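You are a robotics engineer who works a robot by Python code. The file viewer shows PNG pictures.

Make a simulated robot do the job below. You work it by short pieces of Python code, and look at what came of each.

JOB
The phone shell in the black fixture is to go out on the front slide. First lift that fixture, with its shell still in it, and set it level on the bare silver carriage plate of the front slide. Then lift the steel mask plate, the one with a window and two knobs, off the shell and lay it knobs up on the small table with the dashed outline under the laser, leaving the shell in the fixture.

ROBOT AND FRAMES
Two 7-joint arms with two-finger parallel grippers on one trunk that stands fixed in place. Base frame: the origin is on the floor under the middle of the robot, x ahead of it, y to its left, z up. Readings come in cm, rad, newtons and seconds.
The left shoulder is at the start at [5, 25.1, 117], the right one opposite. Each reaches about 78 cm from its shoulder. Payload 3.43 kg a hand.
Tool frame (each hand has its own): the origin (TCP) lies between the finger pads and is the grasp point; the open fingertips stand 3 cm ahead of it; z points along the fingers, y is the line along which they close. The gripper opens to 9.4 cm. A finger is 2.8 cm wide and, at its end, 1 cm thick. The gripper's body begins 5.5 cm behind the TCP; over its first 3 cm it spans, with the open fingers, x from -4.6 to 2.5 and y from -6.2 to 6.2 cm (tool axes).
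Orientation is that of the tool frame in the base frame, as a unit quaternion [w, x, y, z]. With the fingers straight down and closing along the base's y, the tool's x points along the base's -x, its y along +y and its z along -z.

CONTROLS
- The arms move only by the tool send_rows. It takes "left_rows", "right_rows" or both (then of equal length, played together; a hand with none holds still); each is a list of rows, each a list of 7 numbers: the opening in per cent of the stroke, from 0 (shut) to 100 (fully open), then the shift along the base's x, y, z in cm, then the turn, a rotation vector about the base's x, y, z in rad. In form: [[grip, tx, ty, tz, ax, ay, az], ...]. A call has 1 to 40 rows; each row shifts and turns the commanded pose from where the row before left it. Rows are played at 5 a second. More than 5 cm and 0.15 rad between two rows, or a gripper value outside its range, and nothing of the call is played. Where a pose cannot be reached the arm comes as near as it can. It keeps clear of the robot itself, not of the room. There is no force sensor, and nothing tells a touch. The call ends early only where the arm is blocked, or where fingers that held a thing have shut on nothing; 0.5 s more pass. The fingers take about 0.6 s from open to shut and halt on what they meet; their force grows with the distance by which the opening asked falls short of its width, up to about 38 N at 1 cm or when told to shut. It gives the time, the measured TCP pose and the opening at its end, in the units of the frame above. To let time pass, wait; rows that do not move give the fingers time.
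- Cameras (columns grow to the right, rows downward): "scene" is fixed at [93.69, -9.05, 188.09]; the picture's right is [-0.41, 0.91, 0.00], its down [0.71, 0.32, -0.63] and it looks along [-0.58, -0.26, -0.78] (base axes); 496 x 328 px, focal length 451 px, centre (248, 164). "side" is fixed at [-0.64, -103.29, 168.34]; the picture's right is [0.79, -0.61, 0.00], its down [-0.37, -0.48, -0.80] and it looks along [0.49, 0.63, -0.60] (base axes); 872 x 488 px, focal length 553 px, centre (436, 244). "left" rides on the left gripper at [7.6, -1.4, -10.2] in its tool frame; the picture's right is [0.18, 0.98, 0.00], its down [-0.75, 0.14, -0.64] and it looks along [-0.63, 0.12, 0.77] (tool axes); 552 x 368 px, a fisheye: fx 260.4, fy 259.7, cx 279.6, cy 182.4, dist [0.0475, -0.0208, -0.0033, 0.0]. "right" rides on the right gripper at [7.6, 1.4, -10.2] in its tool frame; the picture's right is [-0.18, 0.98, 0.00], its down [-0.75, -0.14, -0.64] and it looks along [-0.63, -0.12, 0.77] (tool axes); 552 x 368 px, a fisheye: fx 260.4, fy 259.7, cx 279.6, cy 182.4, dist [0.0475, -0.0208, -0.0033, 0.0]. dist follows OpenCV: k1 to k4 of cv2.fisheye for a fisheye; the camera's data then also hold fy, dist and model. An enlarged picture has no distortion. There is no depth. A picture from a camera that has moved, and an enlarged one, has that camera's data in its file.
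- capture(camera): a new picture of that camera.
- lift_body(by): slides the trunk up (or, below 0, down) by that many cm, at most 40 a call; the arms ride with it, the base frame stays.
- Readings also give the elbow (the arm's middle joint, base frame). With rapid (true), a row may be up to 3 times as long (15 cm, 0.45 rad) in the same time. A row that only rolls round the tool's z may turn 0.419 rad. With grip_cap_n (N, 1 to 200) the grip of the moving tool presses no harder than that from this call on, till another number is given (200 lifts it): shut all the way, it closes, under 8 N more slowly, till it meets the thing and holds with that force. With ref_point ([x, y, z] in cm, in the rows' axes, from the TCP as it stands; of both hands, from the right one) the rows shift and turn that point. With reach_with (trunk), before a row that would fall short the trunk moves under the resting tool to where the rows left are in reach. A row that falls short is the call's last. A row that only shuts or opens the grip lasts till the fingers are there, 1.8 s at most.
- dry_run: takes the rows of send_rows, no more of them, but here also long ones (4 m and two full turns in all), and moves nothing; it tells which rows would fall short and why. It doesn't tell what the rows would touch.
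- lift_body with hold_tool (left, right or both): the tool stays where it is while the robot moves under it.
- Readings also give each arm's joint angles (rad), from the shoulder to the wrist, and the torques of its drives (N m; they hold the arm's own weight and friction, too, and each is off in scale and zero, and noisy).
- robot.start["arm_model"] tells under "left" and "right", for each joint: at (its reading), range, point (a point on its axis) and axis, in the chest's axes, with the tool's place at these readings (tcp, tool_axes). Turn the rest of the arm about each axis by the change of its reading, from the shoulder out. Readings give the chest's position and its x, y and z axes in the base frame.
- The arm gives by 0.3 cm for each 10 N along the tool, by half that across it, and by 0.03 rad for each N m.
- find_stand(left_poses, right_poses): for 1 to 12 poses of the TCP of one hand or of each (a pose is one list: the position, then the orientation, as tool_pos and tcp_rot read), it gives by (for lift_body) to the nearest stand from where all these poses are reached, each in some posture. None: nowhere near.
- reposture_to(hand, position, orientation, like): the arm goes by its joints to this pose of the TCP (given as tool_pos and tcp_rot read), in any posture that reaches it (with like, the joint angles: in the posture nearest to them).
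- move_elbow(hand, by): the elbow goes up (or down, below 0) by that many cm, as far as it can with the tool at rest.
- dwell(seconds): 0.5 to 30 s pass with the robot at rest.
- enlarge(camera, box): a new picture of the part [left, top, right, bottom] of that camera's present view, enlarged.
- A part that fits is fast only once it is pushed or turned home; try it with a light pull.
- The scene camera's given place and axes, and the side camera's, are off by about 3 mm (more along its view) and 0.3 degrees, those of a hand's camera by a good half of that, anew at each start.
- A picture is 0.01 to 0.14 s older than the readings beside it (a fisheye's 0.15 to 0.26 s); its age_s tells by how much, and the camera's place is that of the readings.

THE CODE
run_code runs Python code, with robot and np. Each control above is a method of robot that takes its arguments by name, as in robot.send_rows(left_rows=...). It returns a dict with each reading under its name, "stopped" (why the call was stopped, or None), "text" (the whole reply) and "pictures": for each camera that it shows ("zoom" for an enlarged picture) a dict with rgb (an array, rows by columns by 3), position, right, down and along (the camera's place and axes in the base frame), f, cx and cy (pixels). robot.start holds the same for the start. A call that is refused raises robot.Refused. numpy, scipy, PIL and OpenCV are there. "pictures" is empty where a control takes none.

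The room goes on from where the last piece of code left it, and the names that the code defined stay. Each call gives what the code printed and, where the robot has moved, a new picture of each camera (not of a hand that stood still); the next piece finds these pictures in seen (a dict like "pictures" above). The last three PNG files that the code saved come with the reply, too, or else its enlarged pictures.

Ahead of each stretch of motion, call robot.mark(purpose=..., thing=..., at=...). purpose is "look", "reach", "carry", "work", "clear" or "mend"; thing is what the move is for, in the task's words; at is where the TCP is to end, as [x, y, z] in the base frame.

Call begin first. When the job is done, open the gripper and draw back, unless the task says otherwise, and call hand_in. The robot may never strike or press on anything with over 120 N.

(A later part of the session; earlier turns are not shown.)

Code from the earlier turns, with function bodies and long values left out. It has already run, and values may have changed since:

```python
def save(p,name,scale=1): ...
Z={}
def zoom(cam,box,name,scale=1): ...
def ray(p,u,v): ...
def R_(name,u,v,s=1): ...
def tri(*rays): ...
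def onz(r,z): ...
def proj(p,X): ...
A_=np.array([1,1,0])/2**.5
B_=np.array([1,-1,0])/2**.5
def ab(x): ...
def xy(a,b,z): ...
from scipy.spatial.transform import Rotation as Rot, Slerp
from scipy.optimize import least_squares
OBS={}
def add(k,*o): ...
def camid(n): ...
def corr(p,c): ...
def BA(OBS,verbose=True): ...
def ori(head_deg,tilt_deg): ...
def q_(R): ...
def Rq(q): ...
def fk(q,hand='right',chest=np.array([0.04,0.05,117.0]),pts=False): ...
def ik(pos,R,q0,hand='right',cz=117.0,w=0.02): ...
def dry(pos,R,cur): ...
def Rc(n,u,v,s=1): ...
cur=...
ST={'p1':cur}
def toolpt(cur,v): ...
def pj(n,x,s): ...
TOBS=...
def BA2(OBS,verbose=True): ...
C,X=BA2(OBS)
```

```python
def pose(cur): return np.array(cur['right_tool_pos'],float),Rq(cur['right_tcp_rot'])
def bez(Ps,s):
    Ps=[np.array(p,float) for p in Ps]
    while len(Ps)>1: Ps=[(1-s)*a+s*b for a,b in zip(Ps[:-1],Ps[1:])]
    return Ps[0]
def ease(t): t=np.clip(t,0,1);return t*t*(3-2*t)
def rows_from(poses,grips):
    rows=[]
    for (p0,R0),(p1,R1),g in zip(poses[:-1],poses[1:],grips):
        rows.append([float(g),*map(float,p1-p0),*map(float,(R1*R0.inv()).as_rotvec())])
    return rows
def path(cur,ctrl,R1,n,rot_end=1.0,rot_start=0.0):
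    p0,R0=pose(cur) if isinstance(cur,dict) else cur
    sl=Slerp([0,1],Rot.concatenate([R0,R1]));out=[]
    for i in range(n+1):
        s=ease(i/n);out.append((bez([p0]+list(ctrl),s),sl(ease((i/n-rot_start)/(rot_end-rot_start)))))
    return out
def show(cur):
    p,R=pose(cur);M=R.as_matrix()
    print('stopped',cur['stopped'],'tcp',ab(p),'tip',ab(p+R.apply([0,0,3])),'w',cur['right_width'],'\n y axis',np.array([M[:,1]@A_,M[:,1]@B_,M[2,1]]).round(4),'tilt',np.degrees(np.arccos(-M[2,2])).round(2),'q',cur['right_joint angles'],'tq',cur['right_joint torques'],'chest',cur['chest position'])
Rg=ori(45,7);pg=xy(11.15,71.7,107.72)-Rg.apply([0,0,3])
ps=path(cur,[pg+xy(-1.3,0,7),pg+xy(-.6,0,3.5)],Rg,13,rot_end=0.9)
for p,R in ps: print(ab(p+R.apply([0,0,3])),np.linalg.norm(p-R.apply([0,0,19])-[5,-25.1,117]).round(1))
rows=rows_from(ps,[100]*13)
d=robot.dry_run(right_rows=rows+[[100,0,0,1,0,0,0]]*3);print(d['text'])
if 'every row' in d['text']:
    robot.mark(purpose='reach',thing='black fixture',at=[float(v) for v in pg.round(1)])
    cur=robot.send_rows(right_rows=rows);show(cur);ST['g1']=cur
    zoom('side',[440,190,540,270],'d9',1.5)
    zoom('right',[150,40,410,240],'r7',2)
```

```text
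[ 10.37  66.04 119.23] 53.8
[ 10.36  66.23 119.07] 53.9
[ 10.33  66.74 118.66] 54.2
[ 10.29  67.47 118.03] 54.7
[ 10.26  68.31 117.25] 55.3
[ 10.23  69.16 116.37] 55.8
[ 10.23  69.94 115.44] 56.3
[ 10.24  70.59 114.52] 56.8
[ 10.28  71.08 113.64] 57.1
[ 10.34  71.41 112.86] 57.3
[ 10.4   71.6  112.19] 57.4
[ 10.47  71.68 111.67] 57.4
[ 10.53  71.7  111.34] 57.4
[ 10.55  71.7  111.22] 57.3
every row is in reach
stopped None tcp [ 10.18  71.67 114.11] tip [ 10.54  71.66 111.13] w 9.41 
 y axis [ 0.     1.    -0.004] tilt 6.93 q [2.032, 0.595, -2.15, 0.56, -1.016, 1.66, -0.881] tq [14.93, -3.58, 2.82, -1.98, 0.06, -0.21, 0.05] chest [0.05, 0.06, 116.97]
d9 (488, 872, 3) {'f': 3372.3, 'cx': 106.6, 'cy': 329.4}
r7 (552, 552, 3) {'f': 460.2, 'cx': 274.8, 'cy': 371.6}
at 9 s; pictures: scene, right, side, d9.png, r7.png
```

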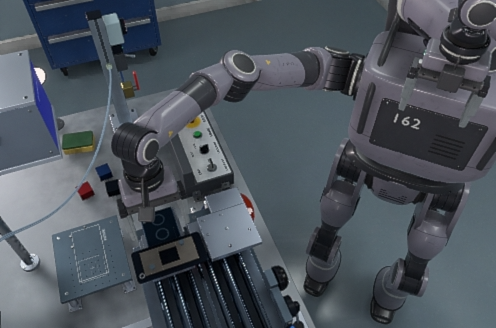

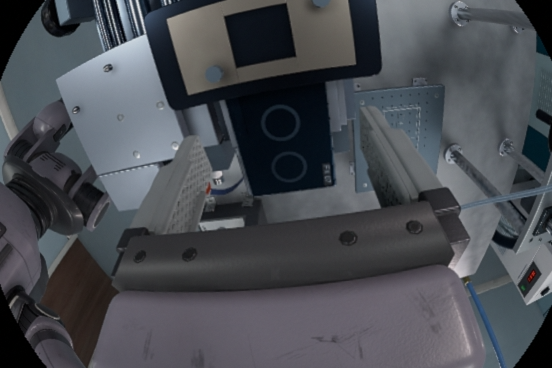

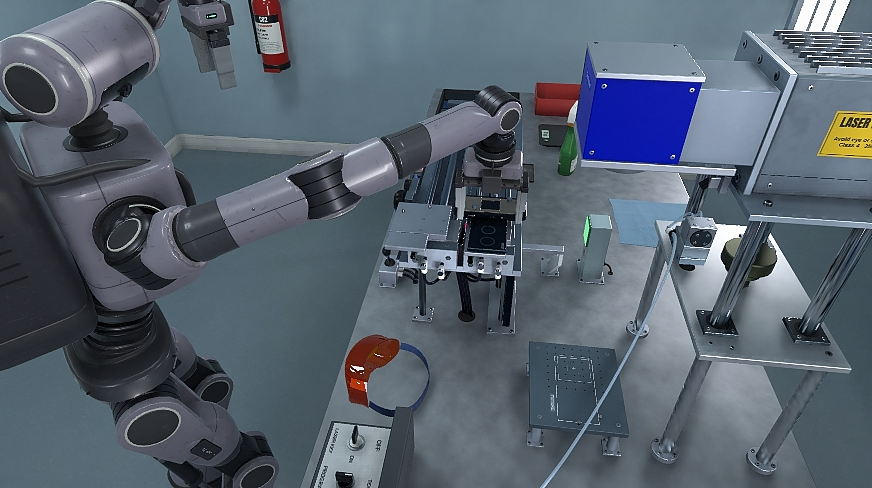

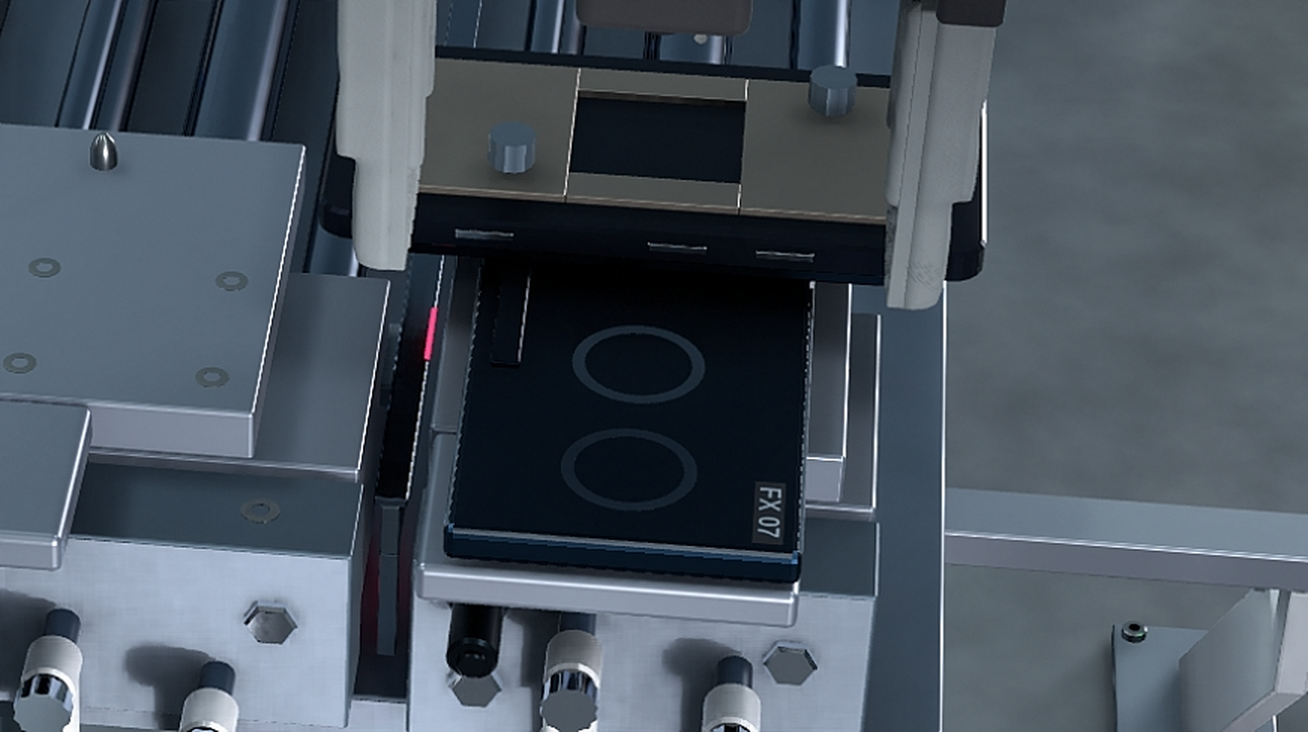

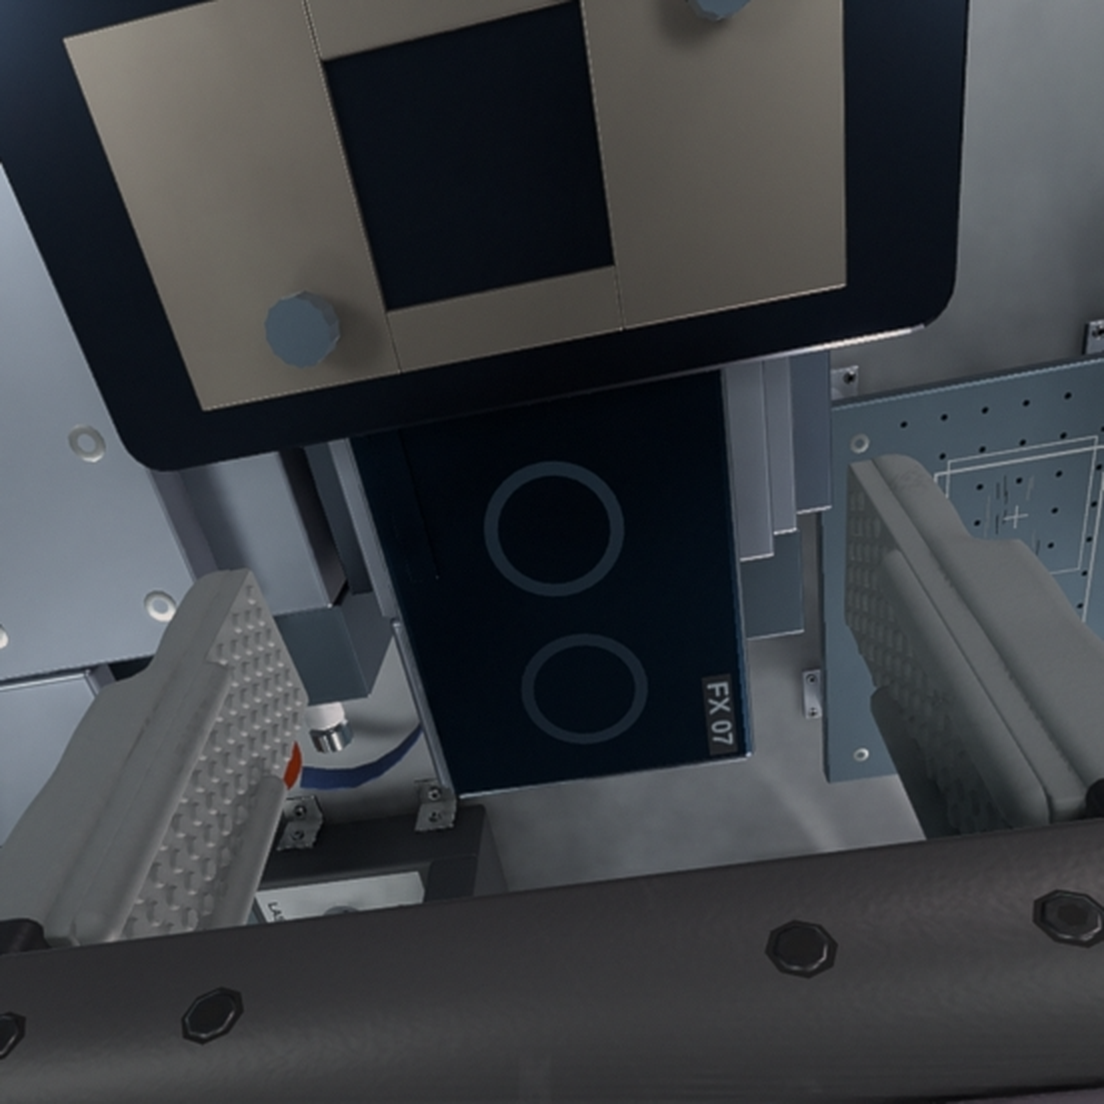

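```python
for k,u,v in [('screw a',160,606),('screw b',87,443),('ring1',584.5,689.5),('ring2',554.5,530),('tab cross',1016,517),('mask NL(near-robot,-y)',203,410),('mask far,-y',846,286),('mask near,+y',65,40),('knobA top',301,330),('fx corner far',751,755),('fx corner near',457,796)]: add(k,'r7',u,v,2)
TOBS+=[((-1,1),'g1',('d9',886,307,1.5)),((-1,-1),'g1',('d9',405,271,1.5))]
C1,X1=BA(OBS,False)
C,X=BA2(OBS,False)
print(C1,C)
for k in ['ring1','ring2','fx corner far','fx corner near','screw a','screw b','screw c','screw d','mask NL(near-robot,-y)','mask far,-y','pin1 tip','pin2 tip']: print(k,ab(X1[k]),ab(X[k]))
for k,(n,u,v,s),z in [('fx L1',('r7',350,440,2),108.2),('fx R1',('r7',724,370,2),108.2),('shell edge',('r7',260,454,2),109.5),('shell edge',('r7',850,342,2),109.5),('shell edge',('r7',850,342,2),109.0)]:
    print(k,ab(onz(Rc(n,u,v,s),z)))
```

```text
[[-0.122  0.024  1.129 -0.004  0.007 -0.001]
 [ 0.177  0.128  0.963 -0.007 -0.002  0.002]
 [-0.029 -0.146  0.53   0.001 -0.005 -0.01 ]
 [-0.784 -0.29   0.087  0.001  0.006  0.003]] [[ 0.213  0.101 -0.016 -0.002  0.004 -0.005]
 [ 0.587 -0.045 -0.023 -0.006 -0.005 -0.   ]
 [ 0.025 -0.322 -0.054 -0.005 -0.003 -0.017]
 [-0.543 -0.097 -0.056  0.001  0.005  0.001]]
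ring1 [  6.74  71.5  107.9 ] [  6.94  71.67 108.09]
ring2 [ 10.29  71.49 107.88] [ 10.53  71.63 108.06]
fx corner far [  4.57  74.85 107.79] [  4.75  75.05 107.98]
fx corner near [  4.52  68.11 107.85] [  4.66  68.24 108.05]
screw a [  9.81  62.9  107.13] [  9.98  62.96 107.32]
screw b [ 13.26  62.88 107.14] [ 13.47  62.93 107.32]
screw c [  9.8   58.94 107.15] [  9.95  58.96 107.33]
screw d [ 13.26  58.94 107.13] [ 13.44  58.95 107.31]
mask NL(near-robot,-y) [ 13.82  66.37 109.45] [ 14.07  66.45 109.64]
mask far,-y [ 13.85  76.6  109.44] [ 14.16  76.78 109.63]
pin1 tip [ 17.32  59.67 107.86] [ 17.55  59.66 108.06]
pin2 tip [ 15.26  54.71 107.89] [ 15.44  54.67 108.09]
fx L1 [ 12.93  68.16 108.2 ]
fx R1 [ 13.04  74.91 108.2 ]
shell edge [ 13.26  66.96 109.5 ]
shell edge [ 13.42  76.72 109.5 ]
shell edge [ 13.31  76.83 109.  ]
at 9 s; pictures: none, as the robot has not moved
```

```python
ST['p0']=robot.start
VST={'r1':'p0','r2':'p0','r3':'p1','r4':'p1','r5':'p1','r6':'p1','r7':'g1'}
for n in ('r1','r3','r7'):
    p,R=pose(ST[VST[n]]);print(n,R.inv().apply(Z[n]['position']-p),R.inv().apply(Z[n]['right']),R.inv().apply(Z[n]['along']))
E={}
def camfull(n,C,E):
    q=corr(Z[n],C[camid(n)])
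    if n in VST and VST[n] in E:
        e=E[VST[n]];p=pose(ST[VST[n]])[0];M=Rot.from_rotvec(e[3:]).as_matrix()
        q['position']=p+e[:3]+M@(q['position']-p)
        for k in('right','down','along'): q[k]=M@q[k]
    return q
def BA3(OBS,sp=.05,sr=.003,tips=True,sg=(.1,.07,.15)):
    keys=[k for k in OBS if len(OBS[k])>1]
    X0=np.array([tri(*[R_(*o) for o in OBS[k]])[0] for k in keys])
    sig=np.array([[.2,.2,.35,.004,.004,.004]]*2+[[.12,.12,.18,.0022,.0022,.0022]]*2)
    sts=sorted(ST);ns=len(sts)*6
    names={o[0] for k in keys for o in OBS[k]}|{t[2][0] for t in TOBS}
    def f(x):
        C=x[:24].reshape(4,6);g=x[24:27];Ee=x[27:27+ns].reshape(-1,6);X=x[27+ns:].reshape(-1,3);E=dict(zip(sts,Ee))
        r=[(C/sig).ravel(),(g-[1.38,4.75,3.0])/sg,(Ee/([sp]*3+[sr]*3)).ravel()]
        cc={n:camfull(n,C,E) for n in names}
        if tips:
          for (sx,sy),st,(n,u,v,s) in TOBS:
            p,R=pose(ST[st]);e=E[st]
            r.append((proj(cc[n],p+e[:3]+(Rot.from_rotvec(e[3:])*R).apply(g*[sx,sy,1]))-np.array([(u+.5)/s-.5,(v+.5)/s-.5]))/(2.5 if n[0]=='r' else 1.))
        for k,Xi in zip(keys,X):
            for n,u,v,s in OBS[k]:
                r.append((proj(cc[n],Xi)-np.array([(u+.5)/s-.5,(v+.5)/s-.5]))/0.7)
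        return np.concatenate(r)
    s=least_squares(f,np.r_[np.zeros(24),1.4,4.7,3,np.zeros(ns),X0.ravel()],x_scale='jac')
    C=s.x[:24].reshape(4,6);X=dict(zip(keys,s.x[27+ns:].reshape(-1,3)));E=dict(zip(sts,s.x[27:27+ns].reshape(-1,6)))
    print(C.round(4),s.x[24:27],E,np.sqrt(np.mean(s.fun[27+ns:]**2)),'prior chi2',np.sum(s.fun[:27+ns]**2))
    return C,X,E
def Rc(n,u,v,s=1): return ray(camfull(n,C,E),(u+0.5)/s-0.5,(v+0.5)/s-0.5)
def pj(n,x,s): return ((proj(camfull(n,C,E),x)+.5)*s-.5).round()
C,X,E=BA3(OBS)
for k in ['ring1','ring2','fx corner far','fx corner near','screw a','screw b','screw c','screw d','mask NL(near-robot,-y)','mask far,-y','pin1 tip','pin2 tip','out1','out2','out3','out4']: print(k,ab(X[k]))
for k,(n,u,v,s),z in [('fx L1',('r7',350,440,2),108.2),('fx R1',('r7',724,370,2),108.2),('shell edge',('r7',260,454,2),109.5),('shell edge',('r7',850,342,2),109.0)]:
    print(k,ab(onz(Rc(n,u,v,s),z)))
```

```text
r1 [  7.619   1.45  -10.275] [-0.185  0.983  0.001] [-0.629 -0.119  0.768]
r3 [  7.437   1.397 -10.305] [-0.183  0.983  0.001] [-0.63  -0.118  0.768]
r7 [  7.561   1.379 -10.239] [-0.185  0.983  0.001] [-0.631 -0.119  0.767]
[[ 0.257  0.063 -0.345 -0.003  0.004  0.002]
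 [ 0.082  0.123 -0.25  -0.004 -0.    -0.   ]
 [-0.06  -0.219 -0.256 -0.002  0.    -0.003]
 [-0.164  0.01  -0.062 -0.     0.001  0.002]] [1.398 4.768 2.957] {'g1': array([-0.024, -0.107,  0.048, -0.002, -0.003, -0.   ]), 'p0': array([ 0.044,  0.039,  0.023, -0.001, -0.005,  0.001]), 'p1': array([-0.022,  0.089, -0.075,  0.002,  0.003,  0.005])} 0.638549245252628 prior chi2 38.983774700613445
ring1 [  6.95  71.66 108.19]
ring2 [ 10.55  71.66 108.18]
fx corner far [  4.67  75.06 108.14]
fx corner near [  4.66  68.23 108.13]
screw a [ 10.07  62.95 107.39]
screw b [ 13.57  62.94 107.4 ]
screw c [ 10.06  58.95 107.4 ]
screw d [ 13.56  58.95 107.39]
mask NL(near-robot,-y) [ 14.14  66.45 109.75]
mask far,-y [ 14.15  76.83 109.78]
pin1 tip [ 17.69  59.67 108.13]
pin2 tip [ 15.6   54.66 108.14]
out1 [-12.78  86.47  84.96]
out2 [-12.79  93.56  84.98]
out3 [ 1.93 93.58 84.97]
out4 [ 1.93 86.44 84.94]
fx L1 [ 12.91  68.25 108.2 ]
fx R1 [ 12.93  75.08 108.2 ]
shell edge [ 13.24  67.01 109.5 ]
shell edge [ 13.17  77.05 109.  ]
at 9 s; pictures: none, as the robot has not moved
```

```python
def lin(d,n,g,rv=(0,0,0)):
    s=np.diff(ease(np.arange(n+1)/n));gs=np.broadcast_to(g,(n,))
    return [[float(gi),*map(float,np.array(d)*si),*map(float,np.array(rv)*si)] for si,gi in zip(s,gs)]
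robot.mark(purpose='reach',thing='black fixture',at=[float(v) for v in pg.round(1)])
cur=robot.send_rows(right_rows=lin(xy(.7,0,-3.4),6,np.linspace(98,86,6))+[[0,0,0,0,0,0,0]]);show(cur);ST['g2']=cur
zoom('side',[440,190,540,270],'d10',1.5)
zoom('right',[150,10,410,230],'r8',2);VST['r8']='g2'
zoom('scene',[128,200,218,290],'s7',2)
```

```text
stopped None tcp [ 10.8   71.72 110.79] tip [ 11.16  71.72 107.81] w 6.97 
 y axis [ 0.     1.    -0.002] tilt 6.99 q [1.997, 0.632, -2.147, 0.658, -1.028, 1.574, -0.834] tq [14.1, -4.23, 3.4, -1.47, 0.62, 0.36, 0.01] chest [0.06, 0.03, 116.97]
d10 (488, 872, 3) {'f': 3372.3, 'cx': 106.6, 'cy': 329.4}
r8 (552, 552, 3) {'f': 434.3, 'cx': 274.7, 'cy': 415.9}
s7 (328, 496, 3) {'f': 1642.1, 'cx': 521.3, 'cy': -131.2}
at 11 s; pictures: scene, right, side, d10.png, r8.png, s7.png
```

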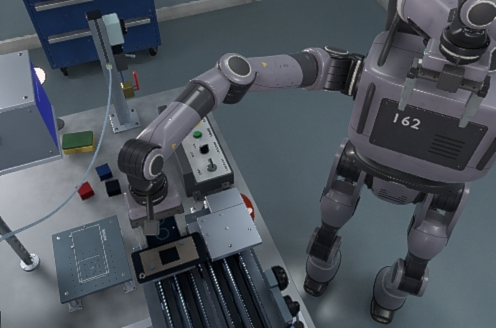

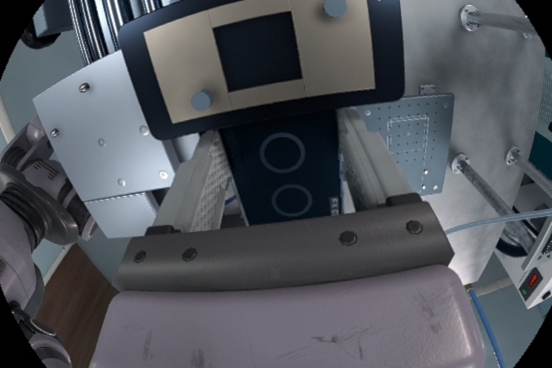

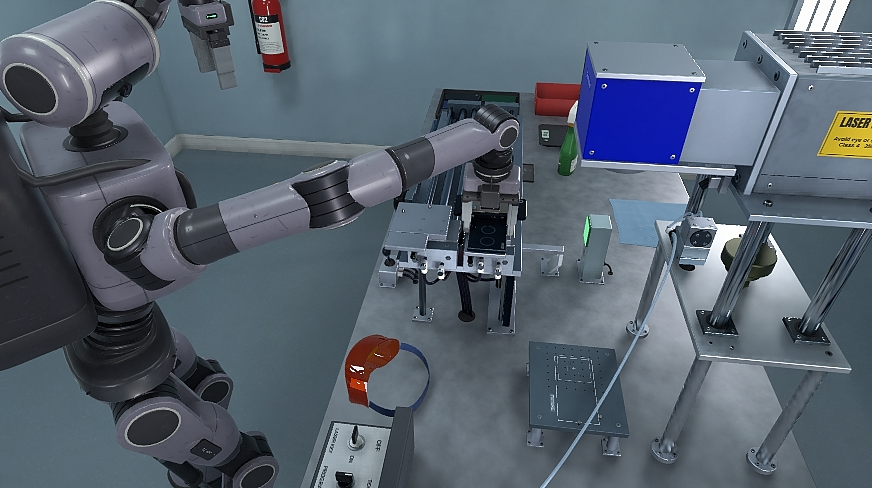

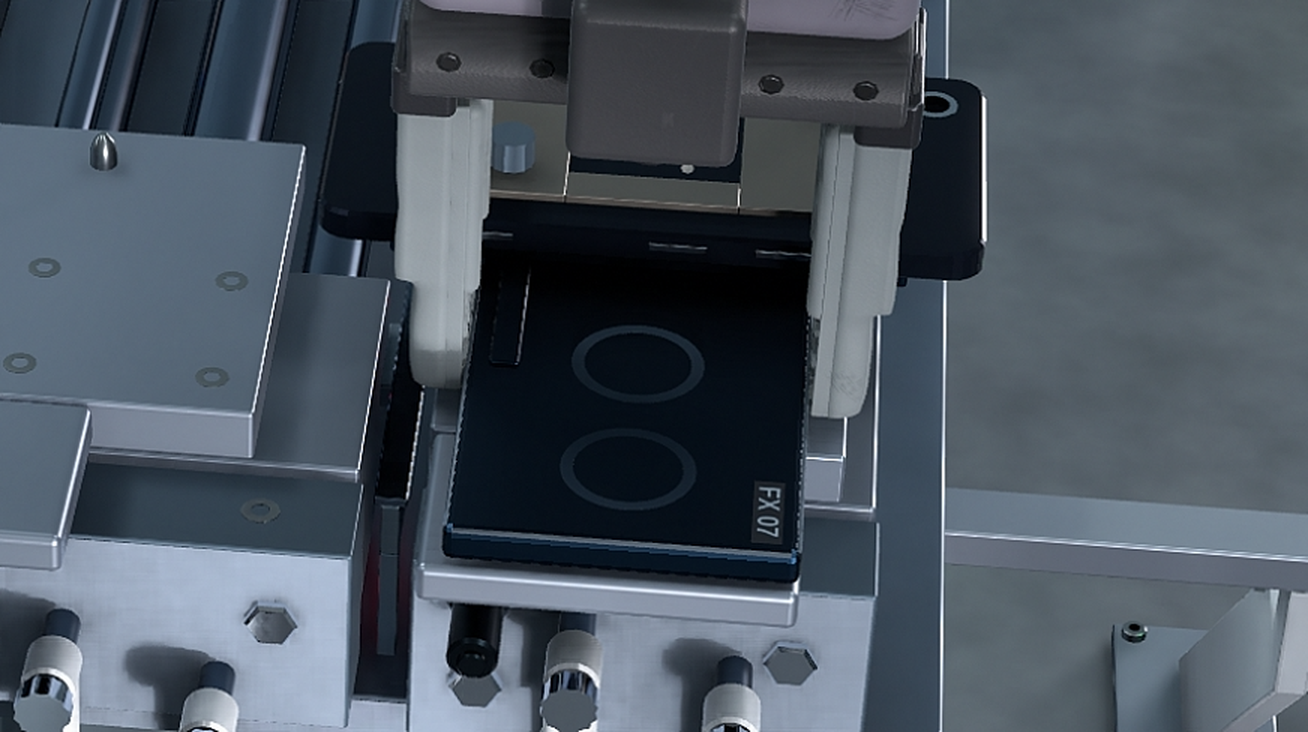

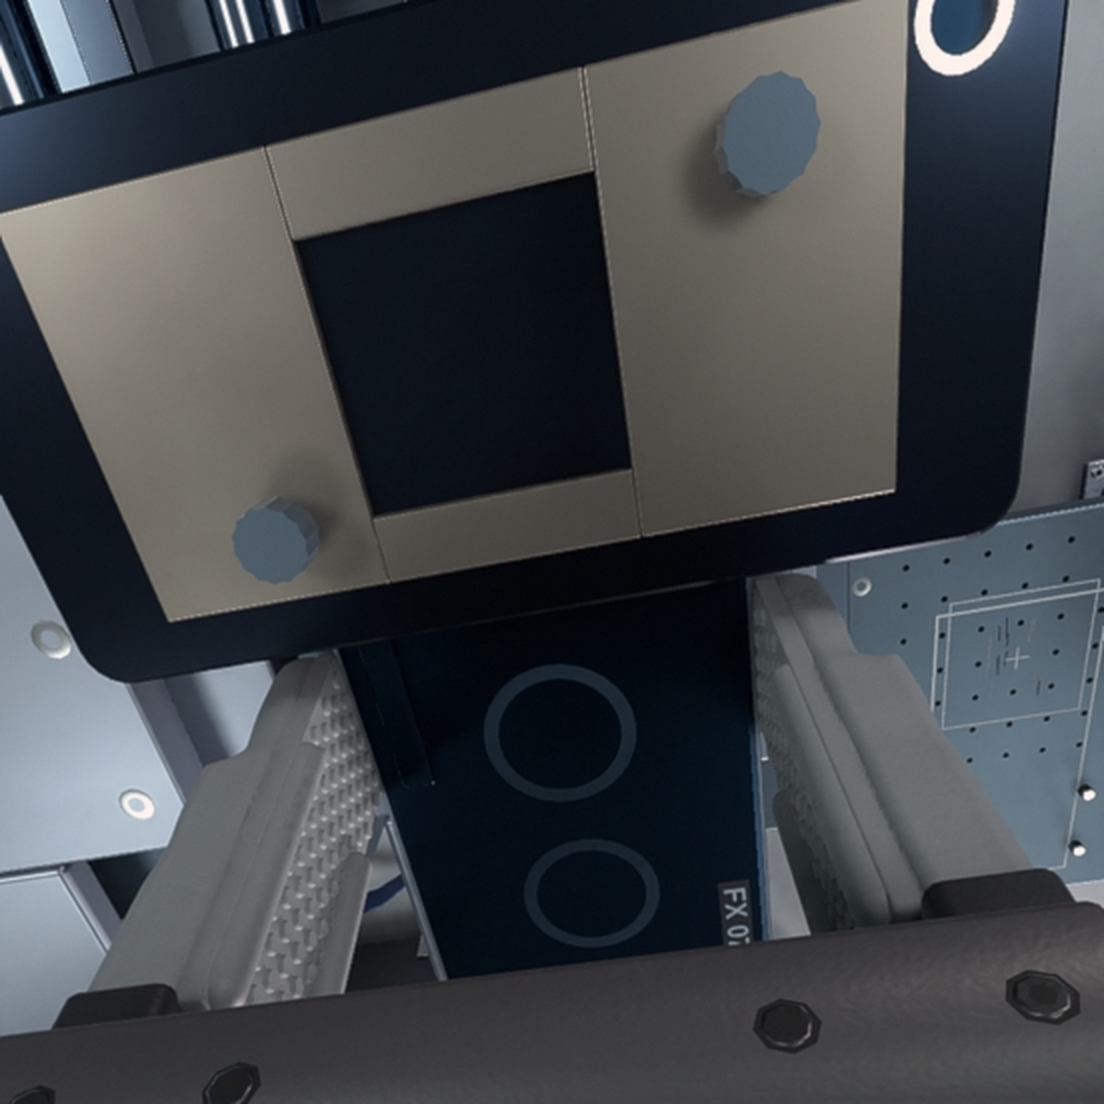

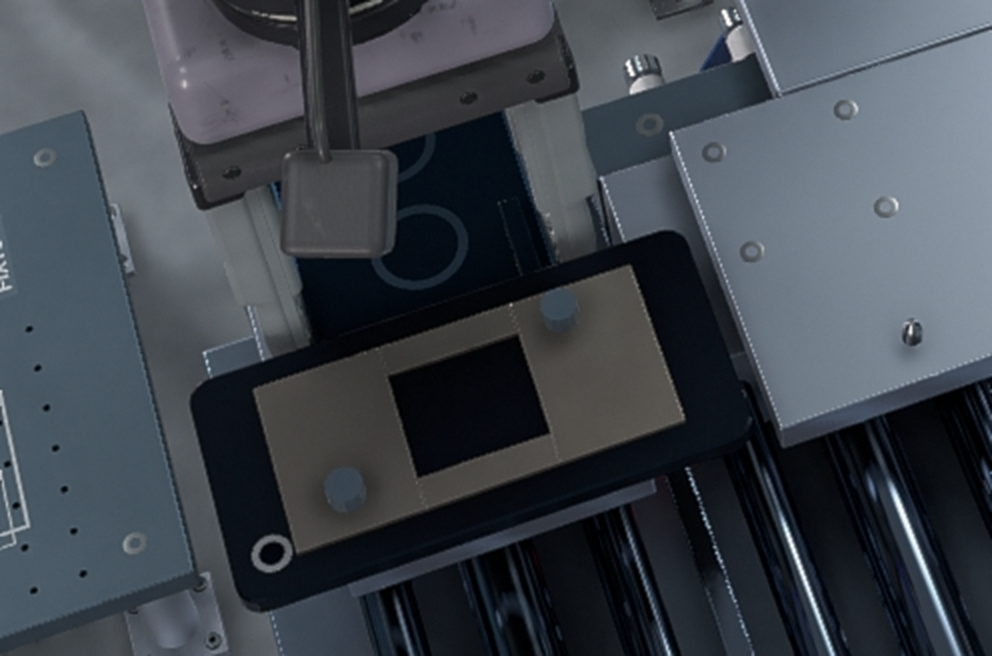

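```python
pfront=pose(cur)[0]+xy(0,-14.45,0)
robot.mark(purpose='carry',thing='black fixture with its shell',at=[float(v) for v in pfront.round(1)])
cur=robot.send_rows(right_rows=lin([0,0,2.3],6,0));show(cur);ST['g3']=cur
zoom('side',[440,190,540,270],'d11',1.5)
zoom('right',[150,10,410,230],'r9',2);VST['r9']='g3'
zoom('scene',[128,200,218,290],'s8',2)
```

```text
stopped None tcp [ 10.79  71.56 112.77] tip [ 11.14  71.57 109.79] w 6.97 
 y axis [-0.     1.     0.003] tilt 6.75 q [2.016, 0.602, -2.14, 0.602, -1.031, 1.625, -0.852] tq [18.05, -3.82, 4.25, -2.58, 0.52, -0.42, 0.03] chest [0.09, 0.01, 116.97]
d11 (488, 872, 3) {'f': 3372.3, 'cx': 106.6, 'cy': 329.4}
r9 (552, 552, 3) {'f': 434.3, 'cx': 274.7, 'cy': 415.9}
s8 (328, 496, 3) {'f': 1642.1, 'cx': 521.3, 'cy': -131.2}
at 12 s; pictures: scene, right, side, d11.png, r9.png, s8.png
```

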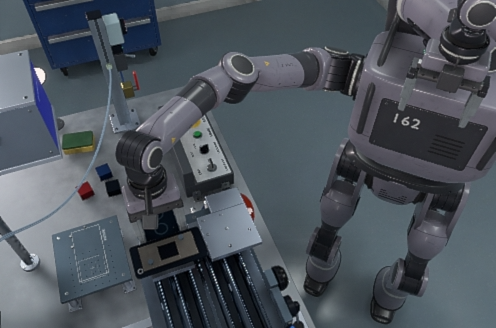

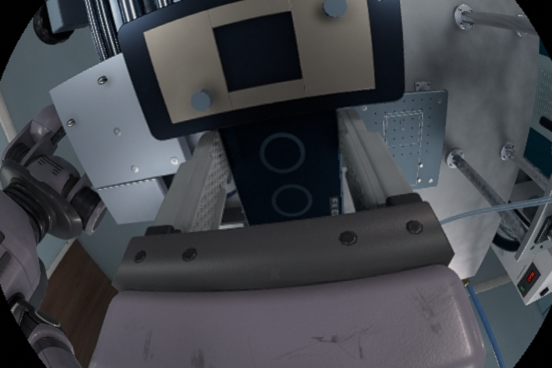

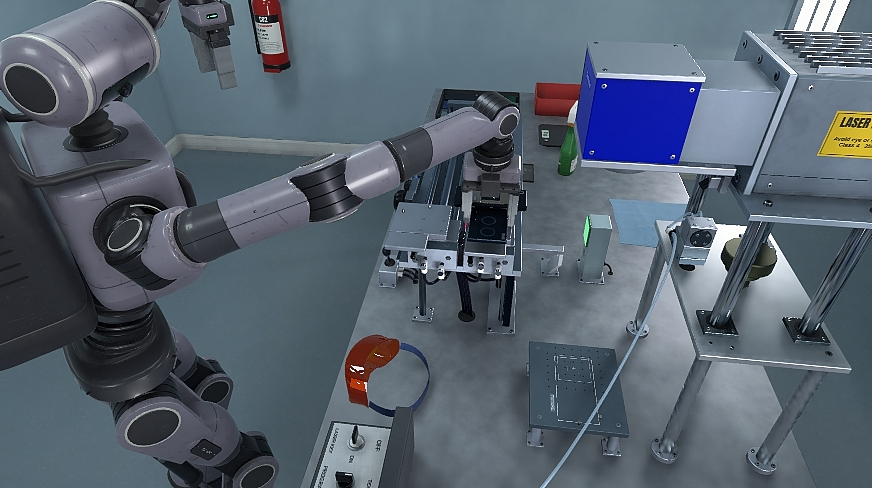

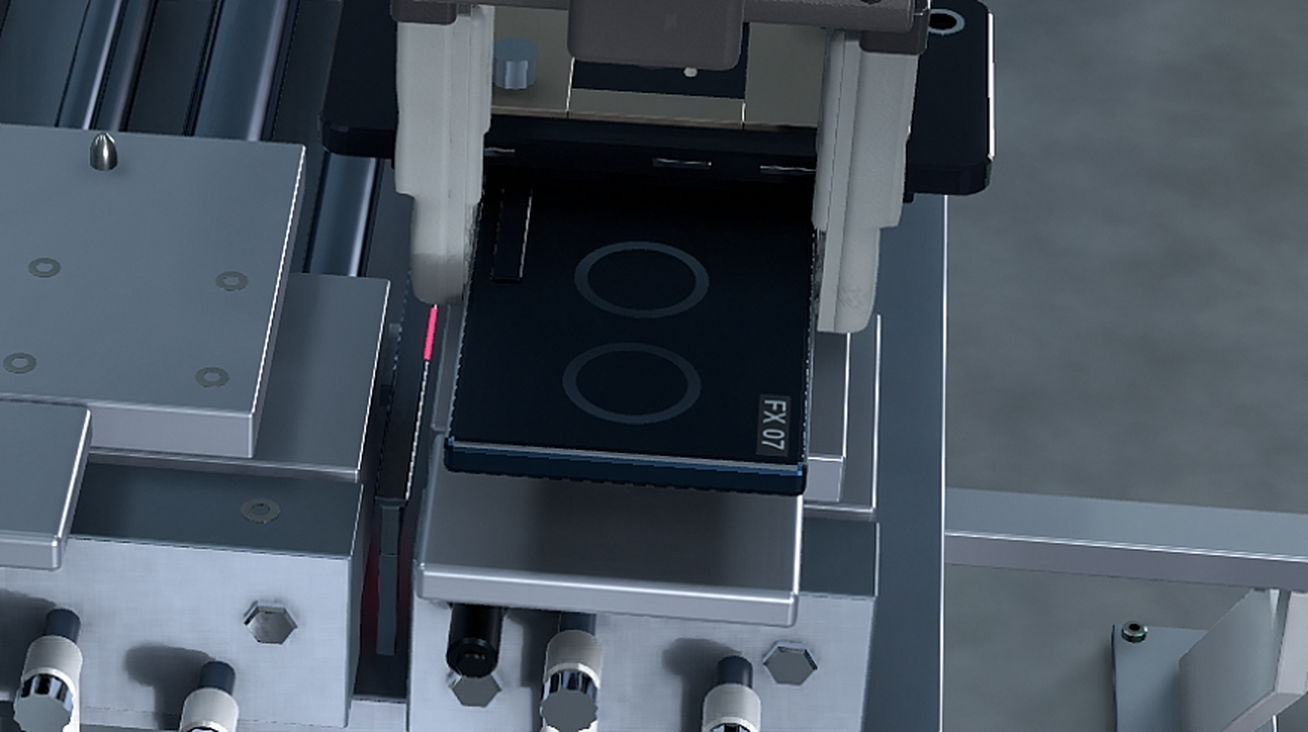

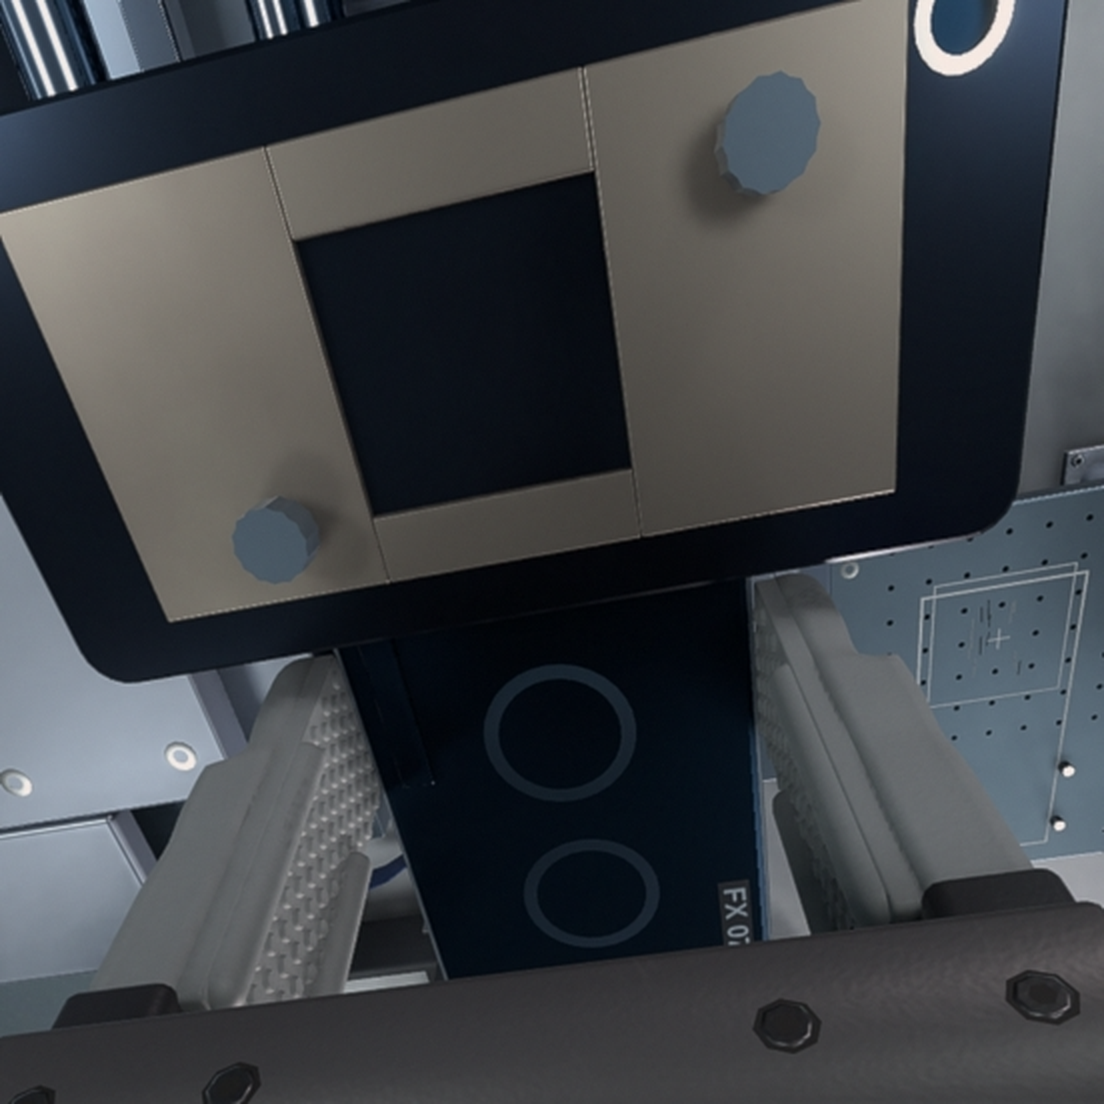

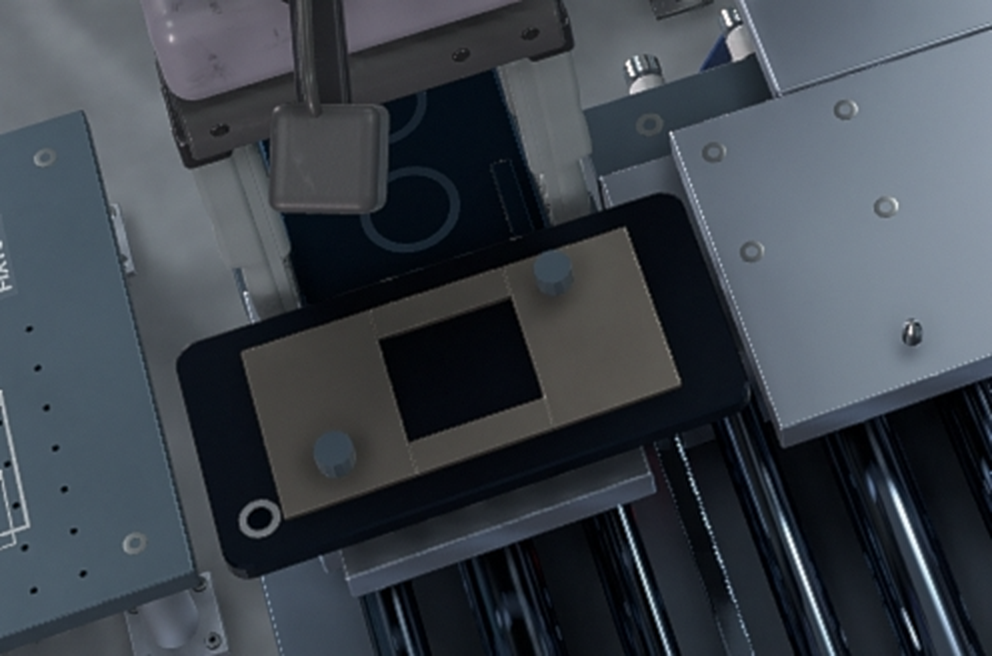

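```python
p0_,R0_=pose(cur)
ps=path(cur,[p0_+xy(0,-4,.8),p0_+xy(0,-11,.6),p0_+xy(0,-14.42,-0.3)],R0_,12)
cur=robot.send_rows(right_rows=rows_from(ps,[0]*12));show(cur);ST['g4']=cur
zoom('side',[380,180,530,270],'d12',1.5)
zoom('right',[330,10,530,210],'r10',2);VST['r10']='g4'
zoom('scene',[128,200,218,290],'s9',2)
```

```text
stopped None tcp [ 10.83  57.32 112.7 ] tip [ 11.2   57.31 109.72] w 6.97 
 y axis [ 0.004  1.    -0.003] tilt 7.03 q [2.293, 0.892, -2.14, 1.534, -1.11, 1.499, -0.264] tq [13.41, -6.17, 7.68, -3.01, 0.37, -0.41, 0.04] chest [0.08, 0.03, 116.97]
d12 (488, 872, 3) {'f': 2997.6, 'cx': 333.0, 'cy': 347.0}
r10 (552, 552, 3) {'f': 240.4, 'cx': 36.4, 'cy': 515.2}
s9 (328, 496, 3) {'f': 1642.1, 'cx': 521.3, 'cy': -131.2}
at 15 s; pictures: scene, right, side, d12.png, r10.png, s9.png
```

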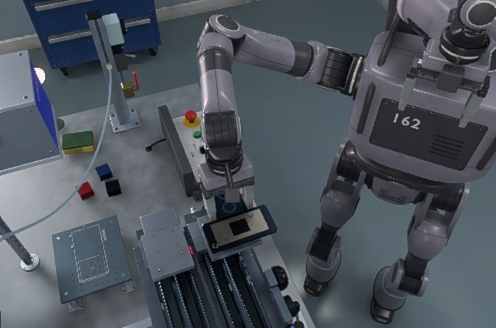

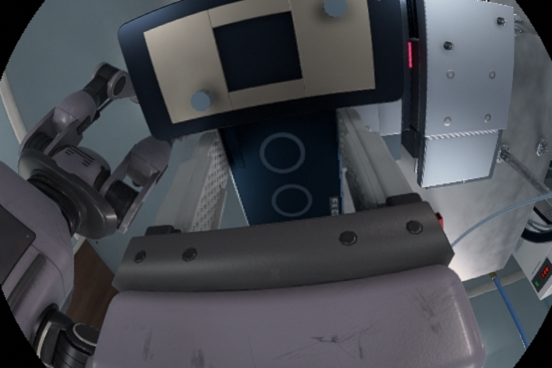

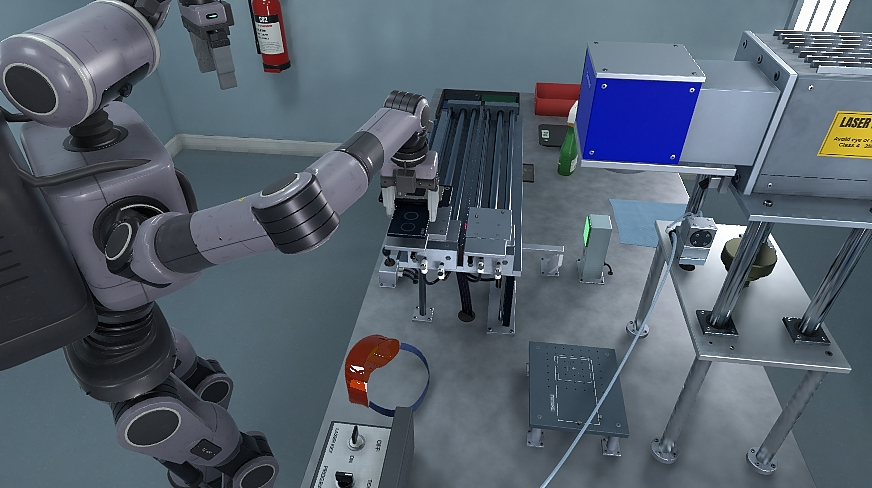

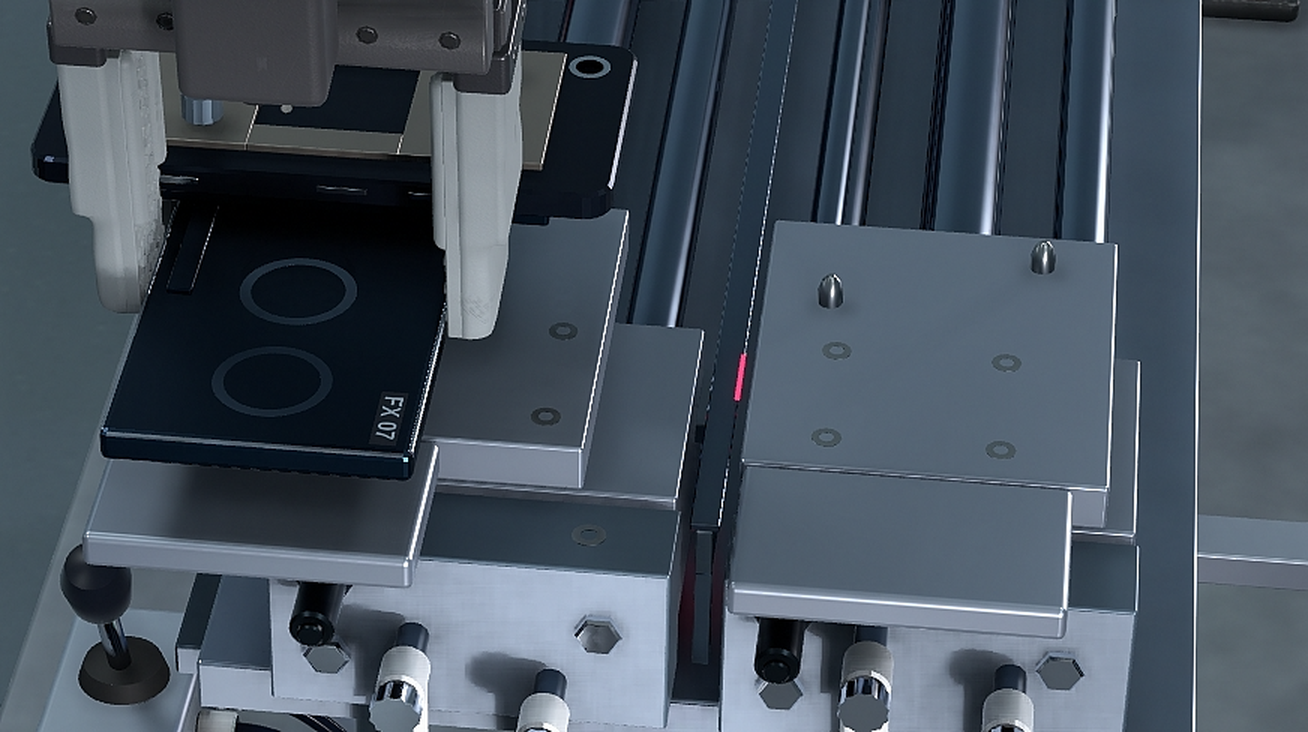

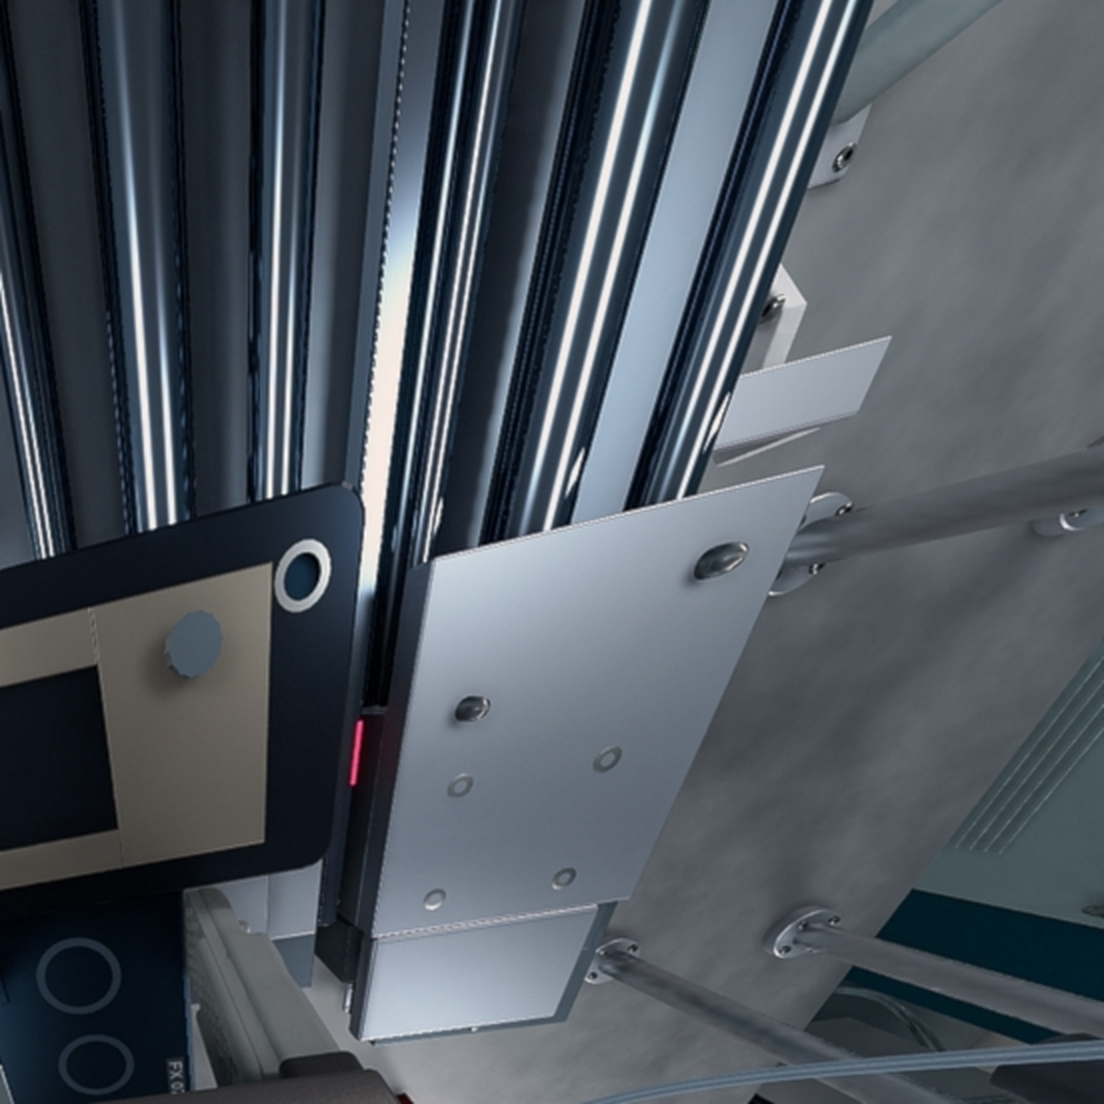

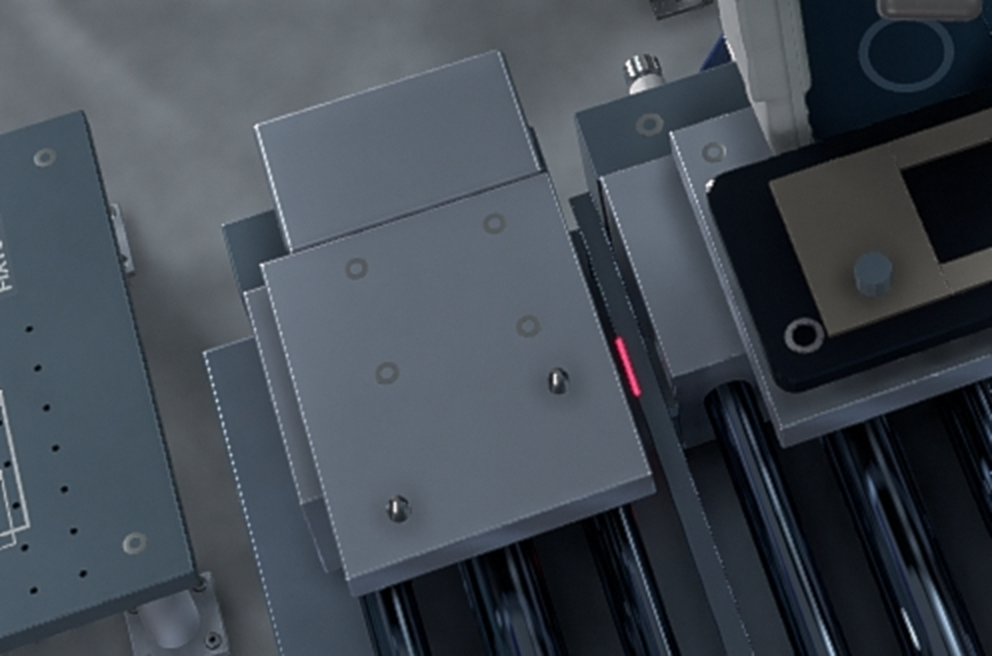

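```python
def ab3(x): return np.array([x@A_,x@B_,x[2]]).round(3)
def tri_(*obs):
    A=np.zeros((3,3));b=np.zeros(3)
    for o,d in [Rc(*o) for o in obs]:
        M=np.eye(3)-np.outer(d,d);A+=M;b+=M@o
    return ab3(np.linalg.solve(A,b))
def onz_(o,z):
    o,d=Rc(*o);return ab3(o+d*(z-o[2])/d[2])
r1=tri_(('s9',397,498,2),('d12',1045,241,1.5));r2=tri_(('s9',557,370,2),('d12',832,274,1.5))
f1=tri_(('s3',536,495,2),('d4',751,143,1.5));f2=tri_(('s3',686,369,2),('d4',491,182,1.5))
print(r1,r2,f1,f2,f1-r1,f2-r2)
print('side bases',onz_(('d4',750,182,1.5),107.4)-onz_(('d12',1043,275,1.5),107.4),onz_(('d4',492,222,1.5),107.4)-onz_(('d12',831,309,1.5),107.4))
zoom('side',[375,175,465,255],'d13',1.5)
zoom('scene',[195,185,285,260],'s10',2)
```

```text
[ 17.713  74.131 108.17 ] [ 15.615  69.141 108.186] [ 17.698  59.642 108.143] [ 15.597  54.64  108.15 ] [ -0.015 -14.489  -0.027] [ -0.018 -14.501  -0.036]
side bases [ -0.014 -14.487   0.   ] [ -0.023 -14.475   0.   ]
d13 (488, 872, 3) {'f': 3372.3, 'cx': 533.6, 'cy': 420.9}
s10 (328, 496, 3) {'f': 1970.6, 'cx': 283.0, 'cy': -91.8}
at 15 s; pictures: d13.png, s10.png
```

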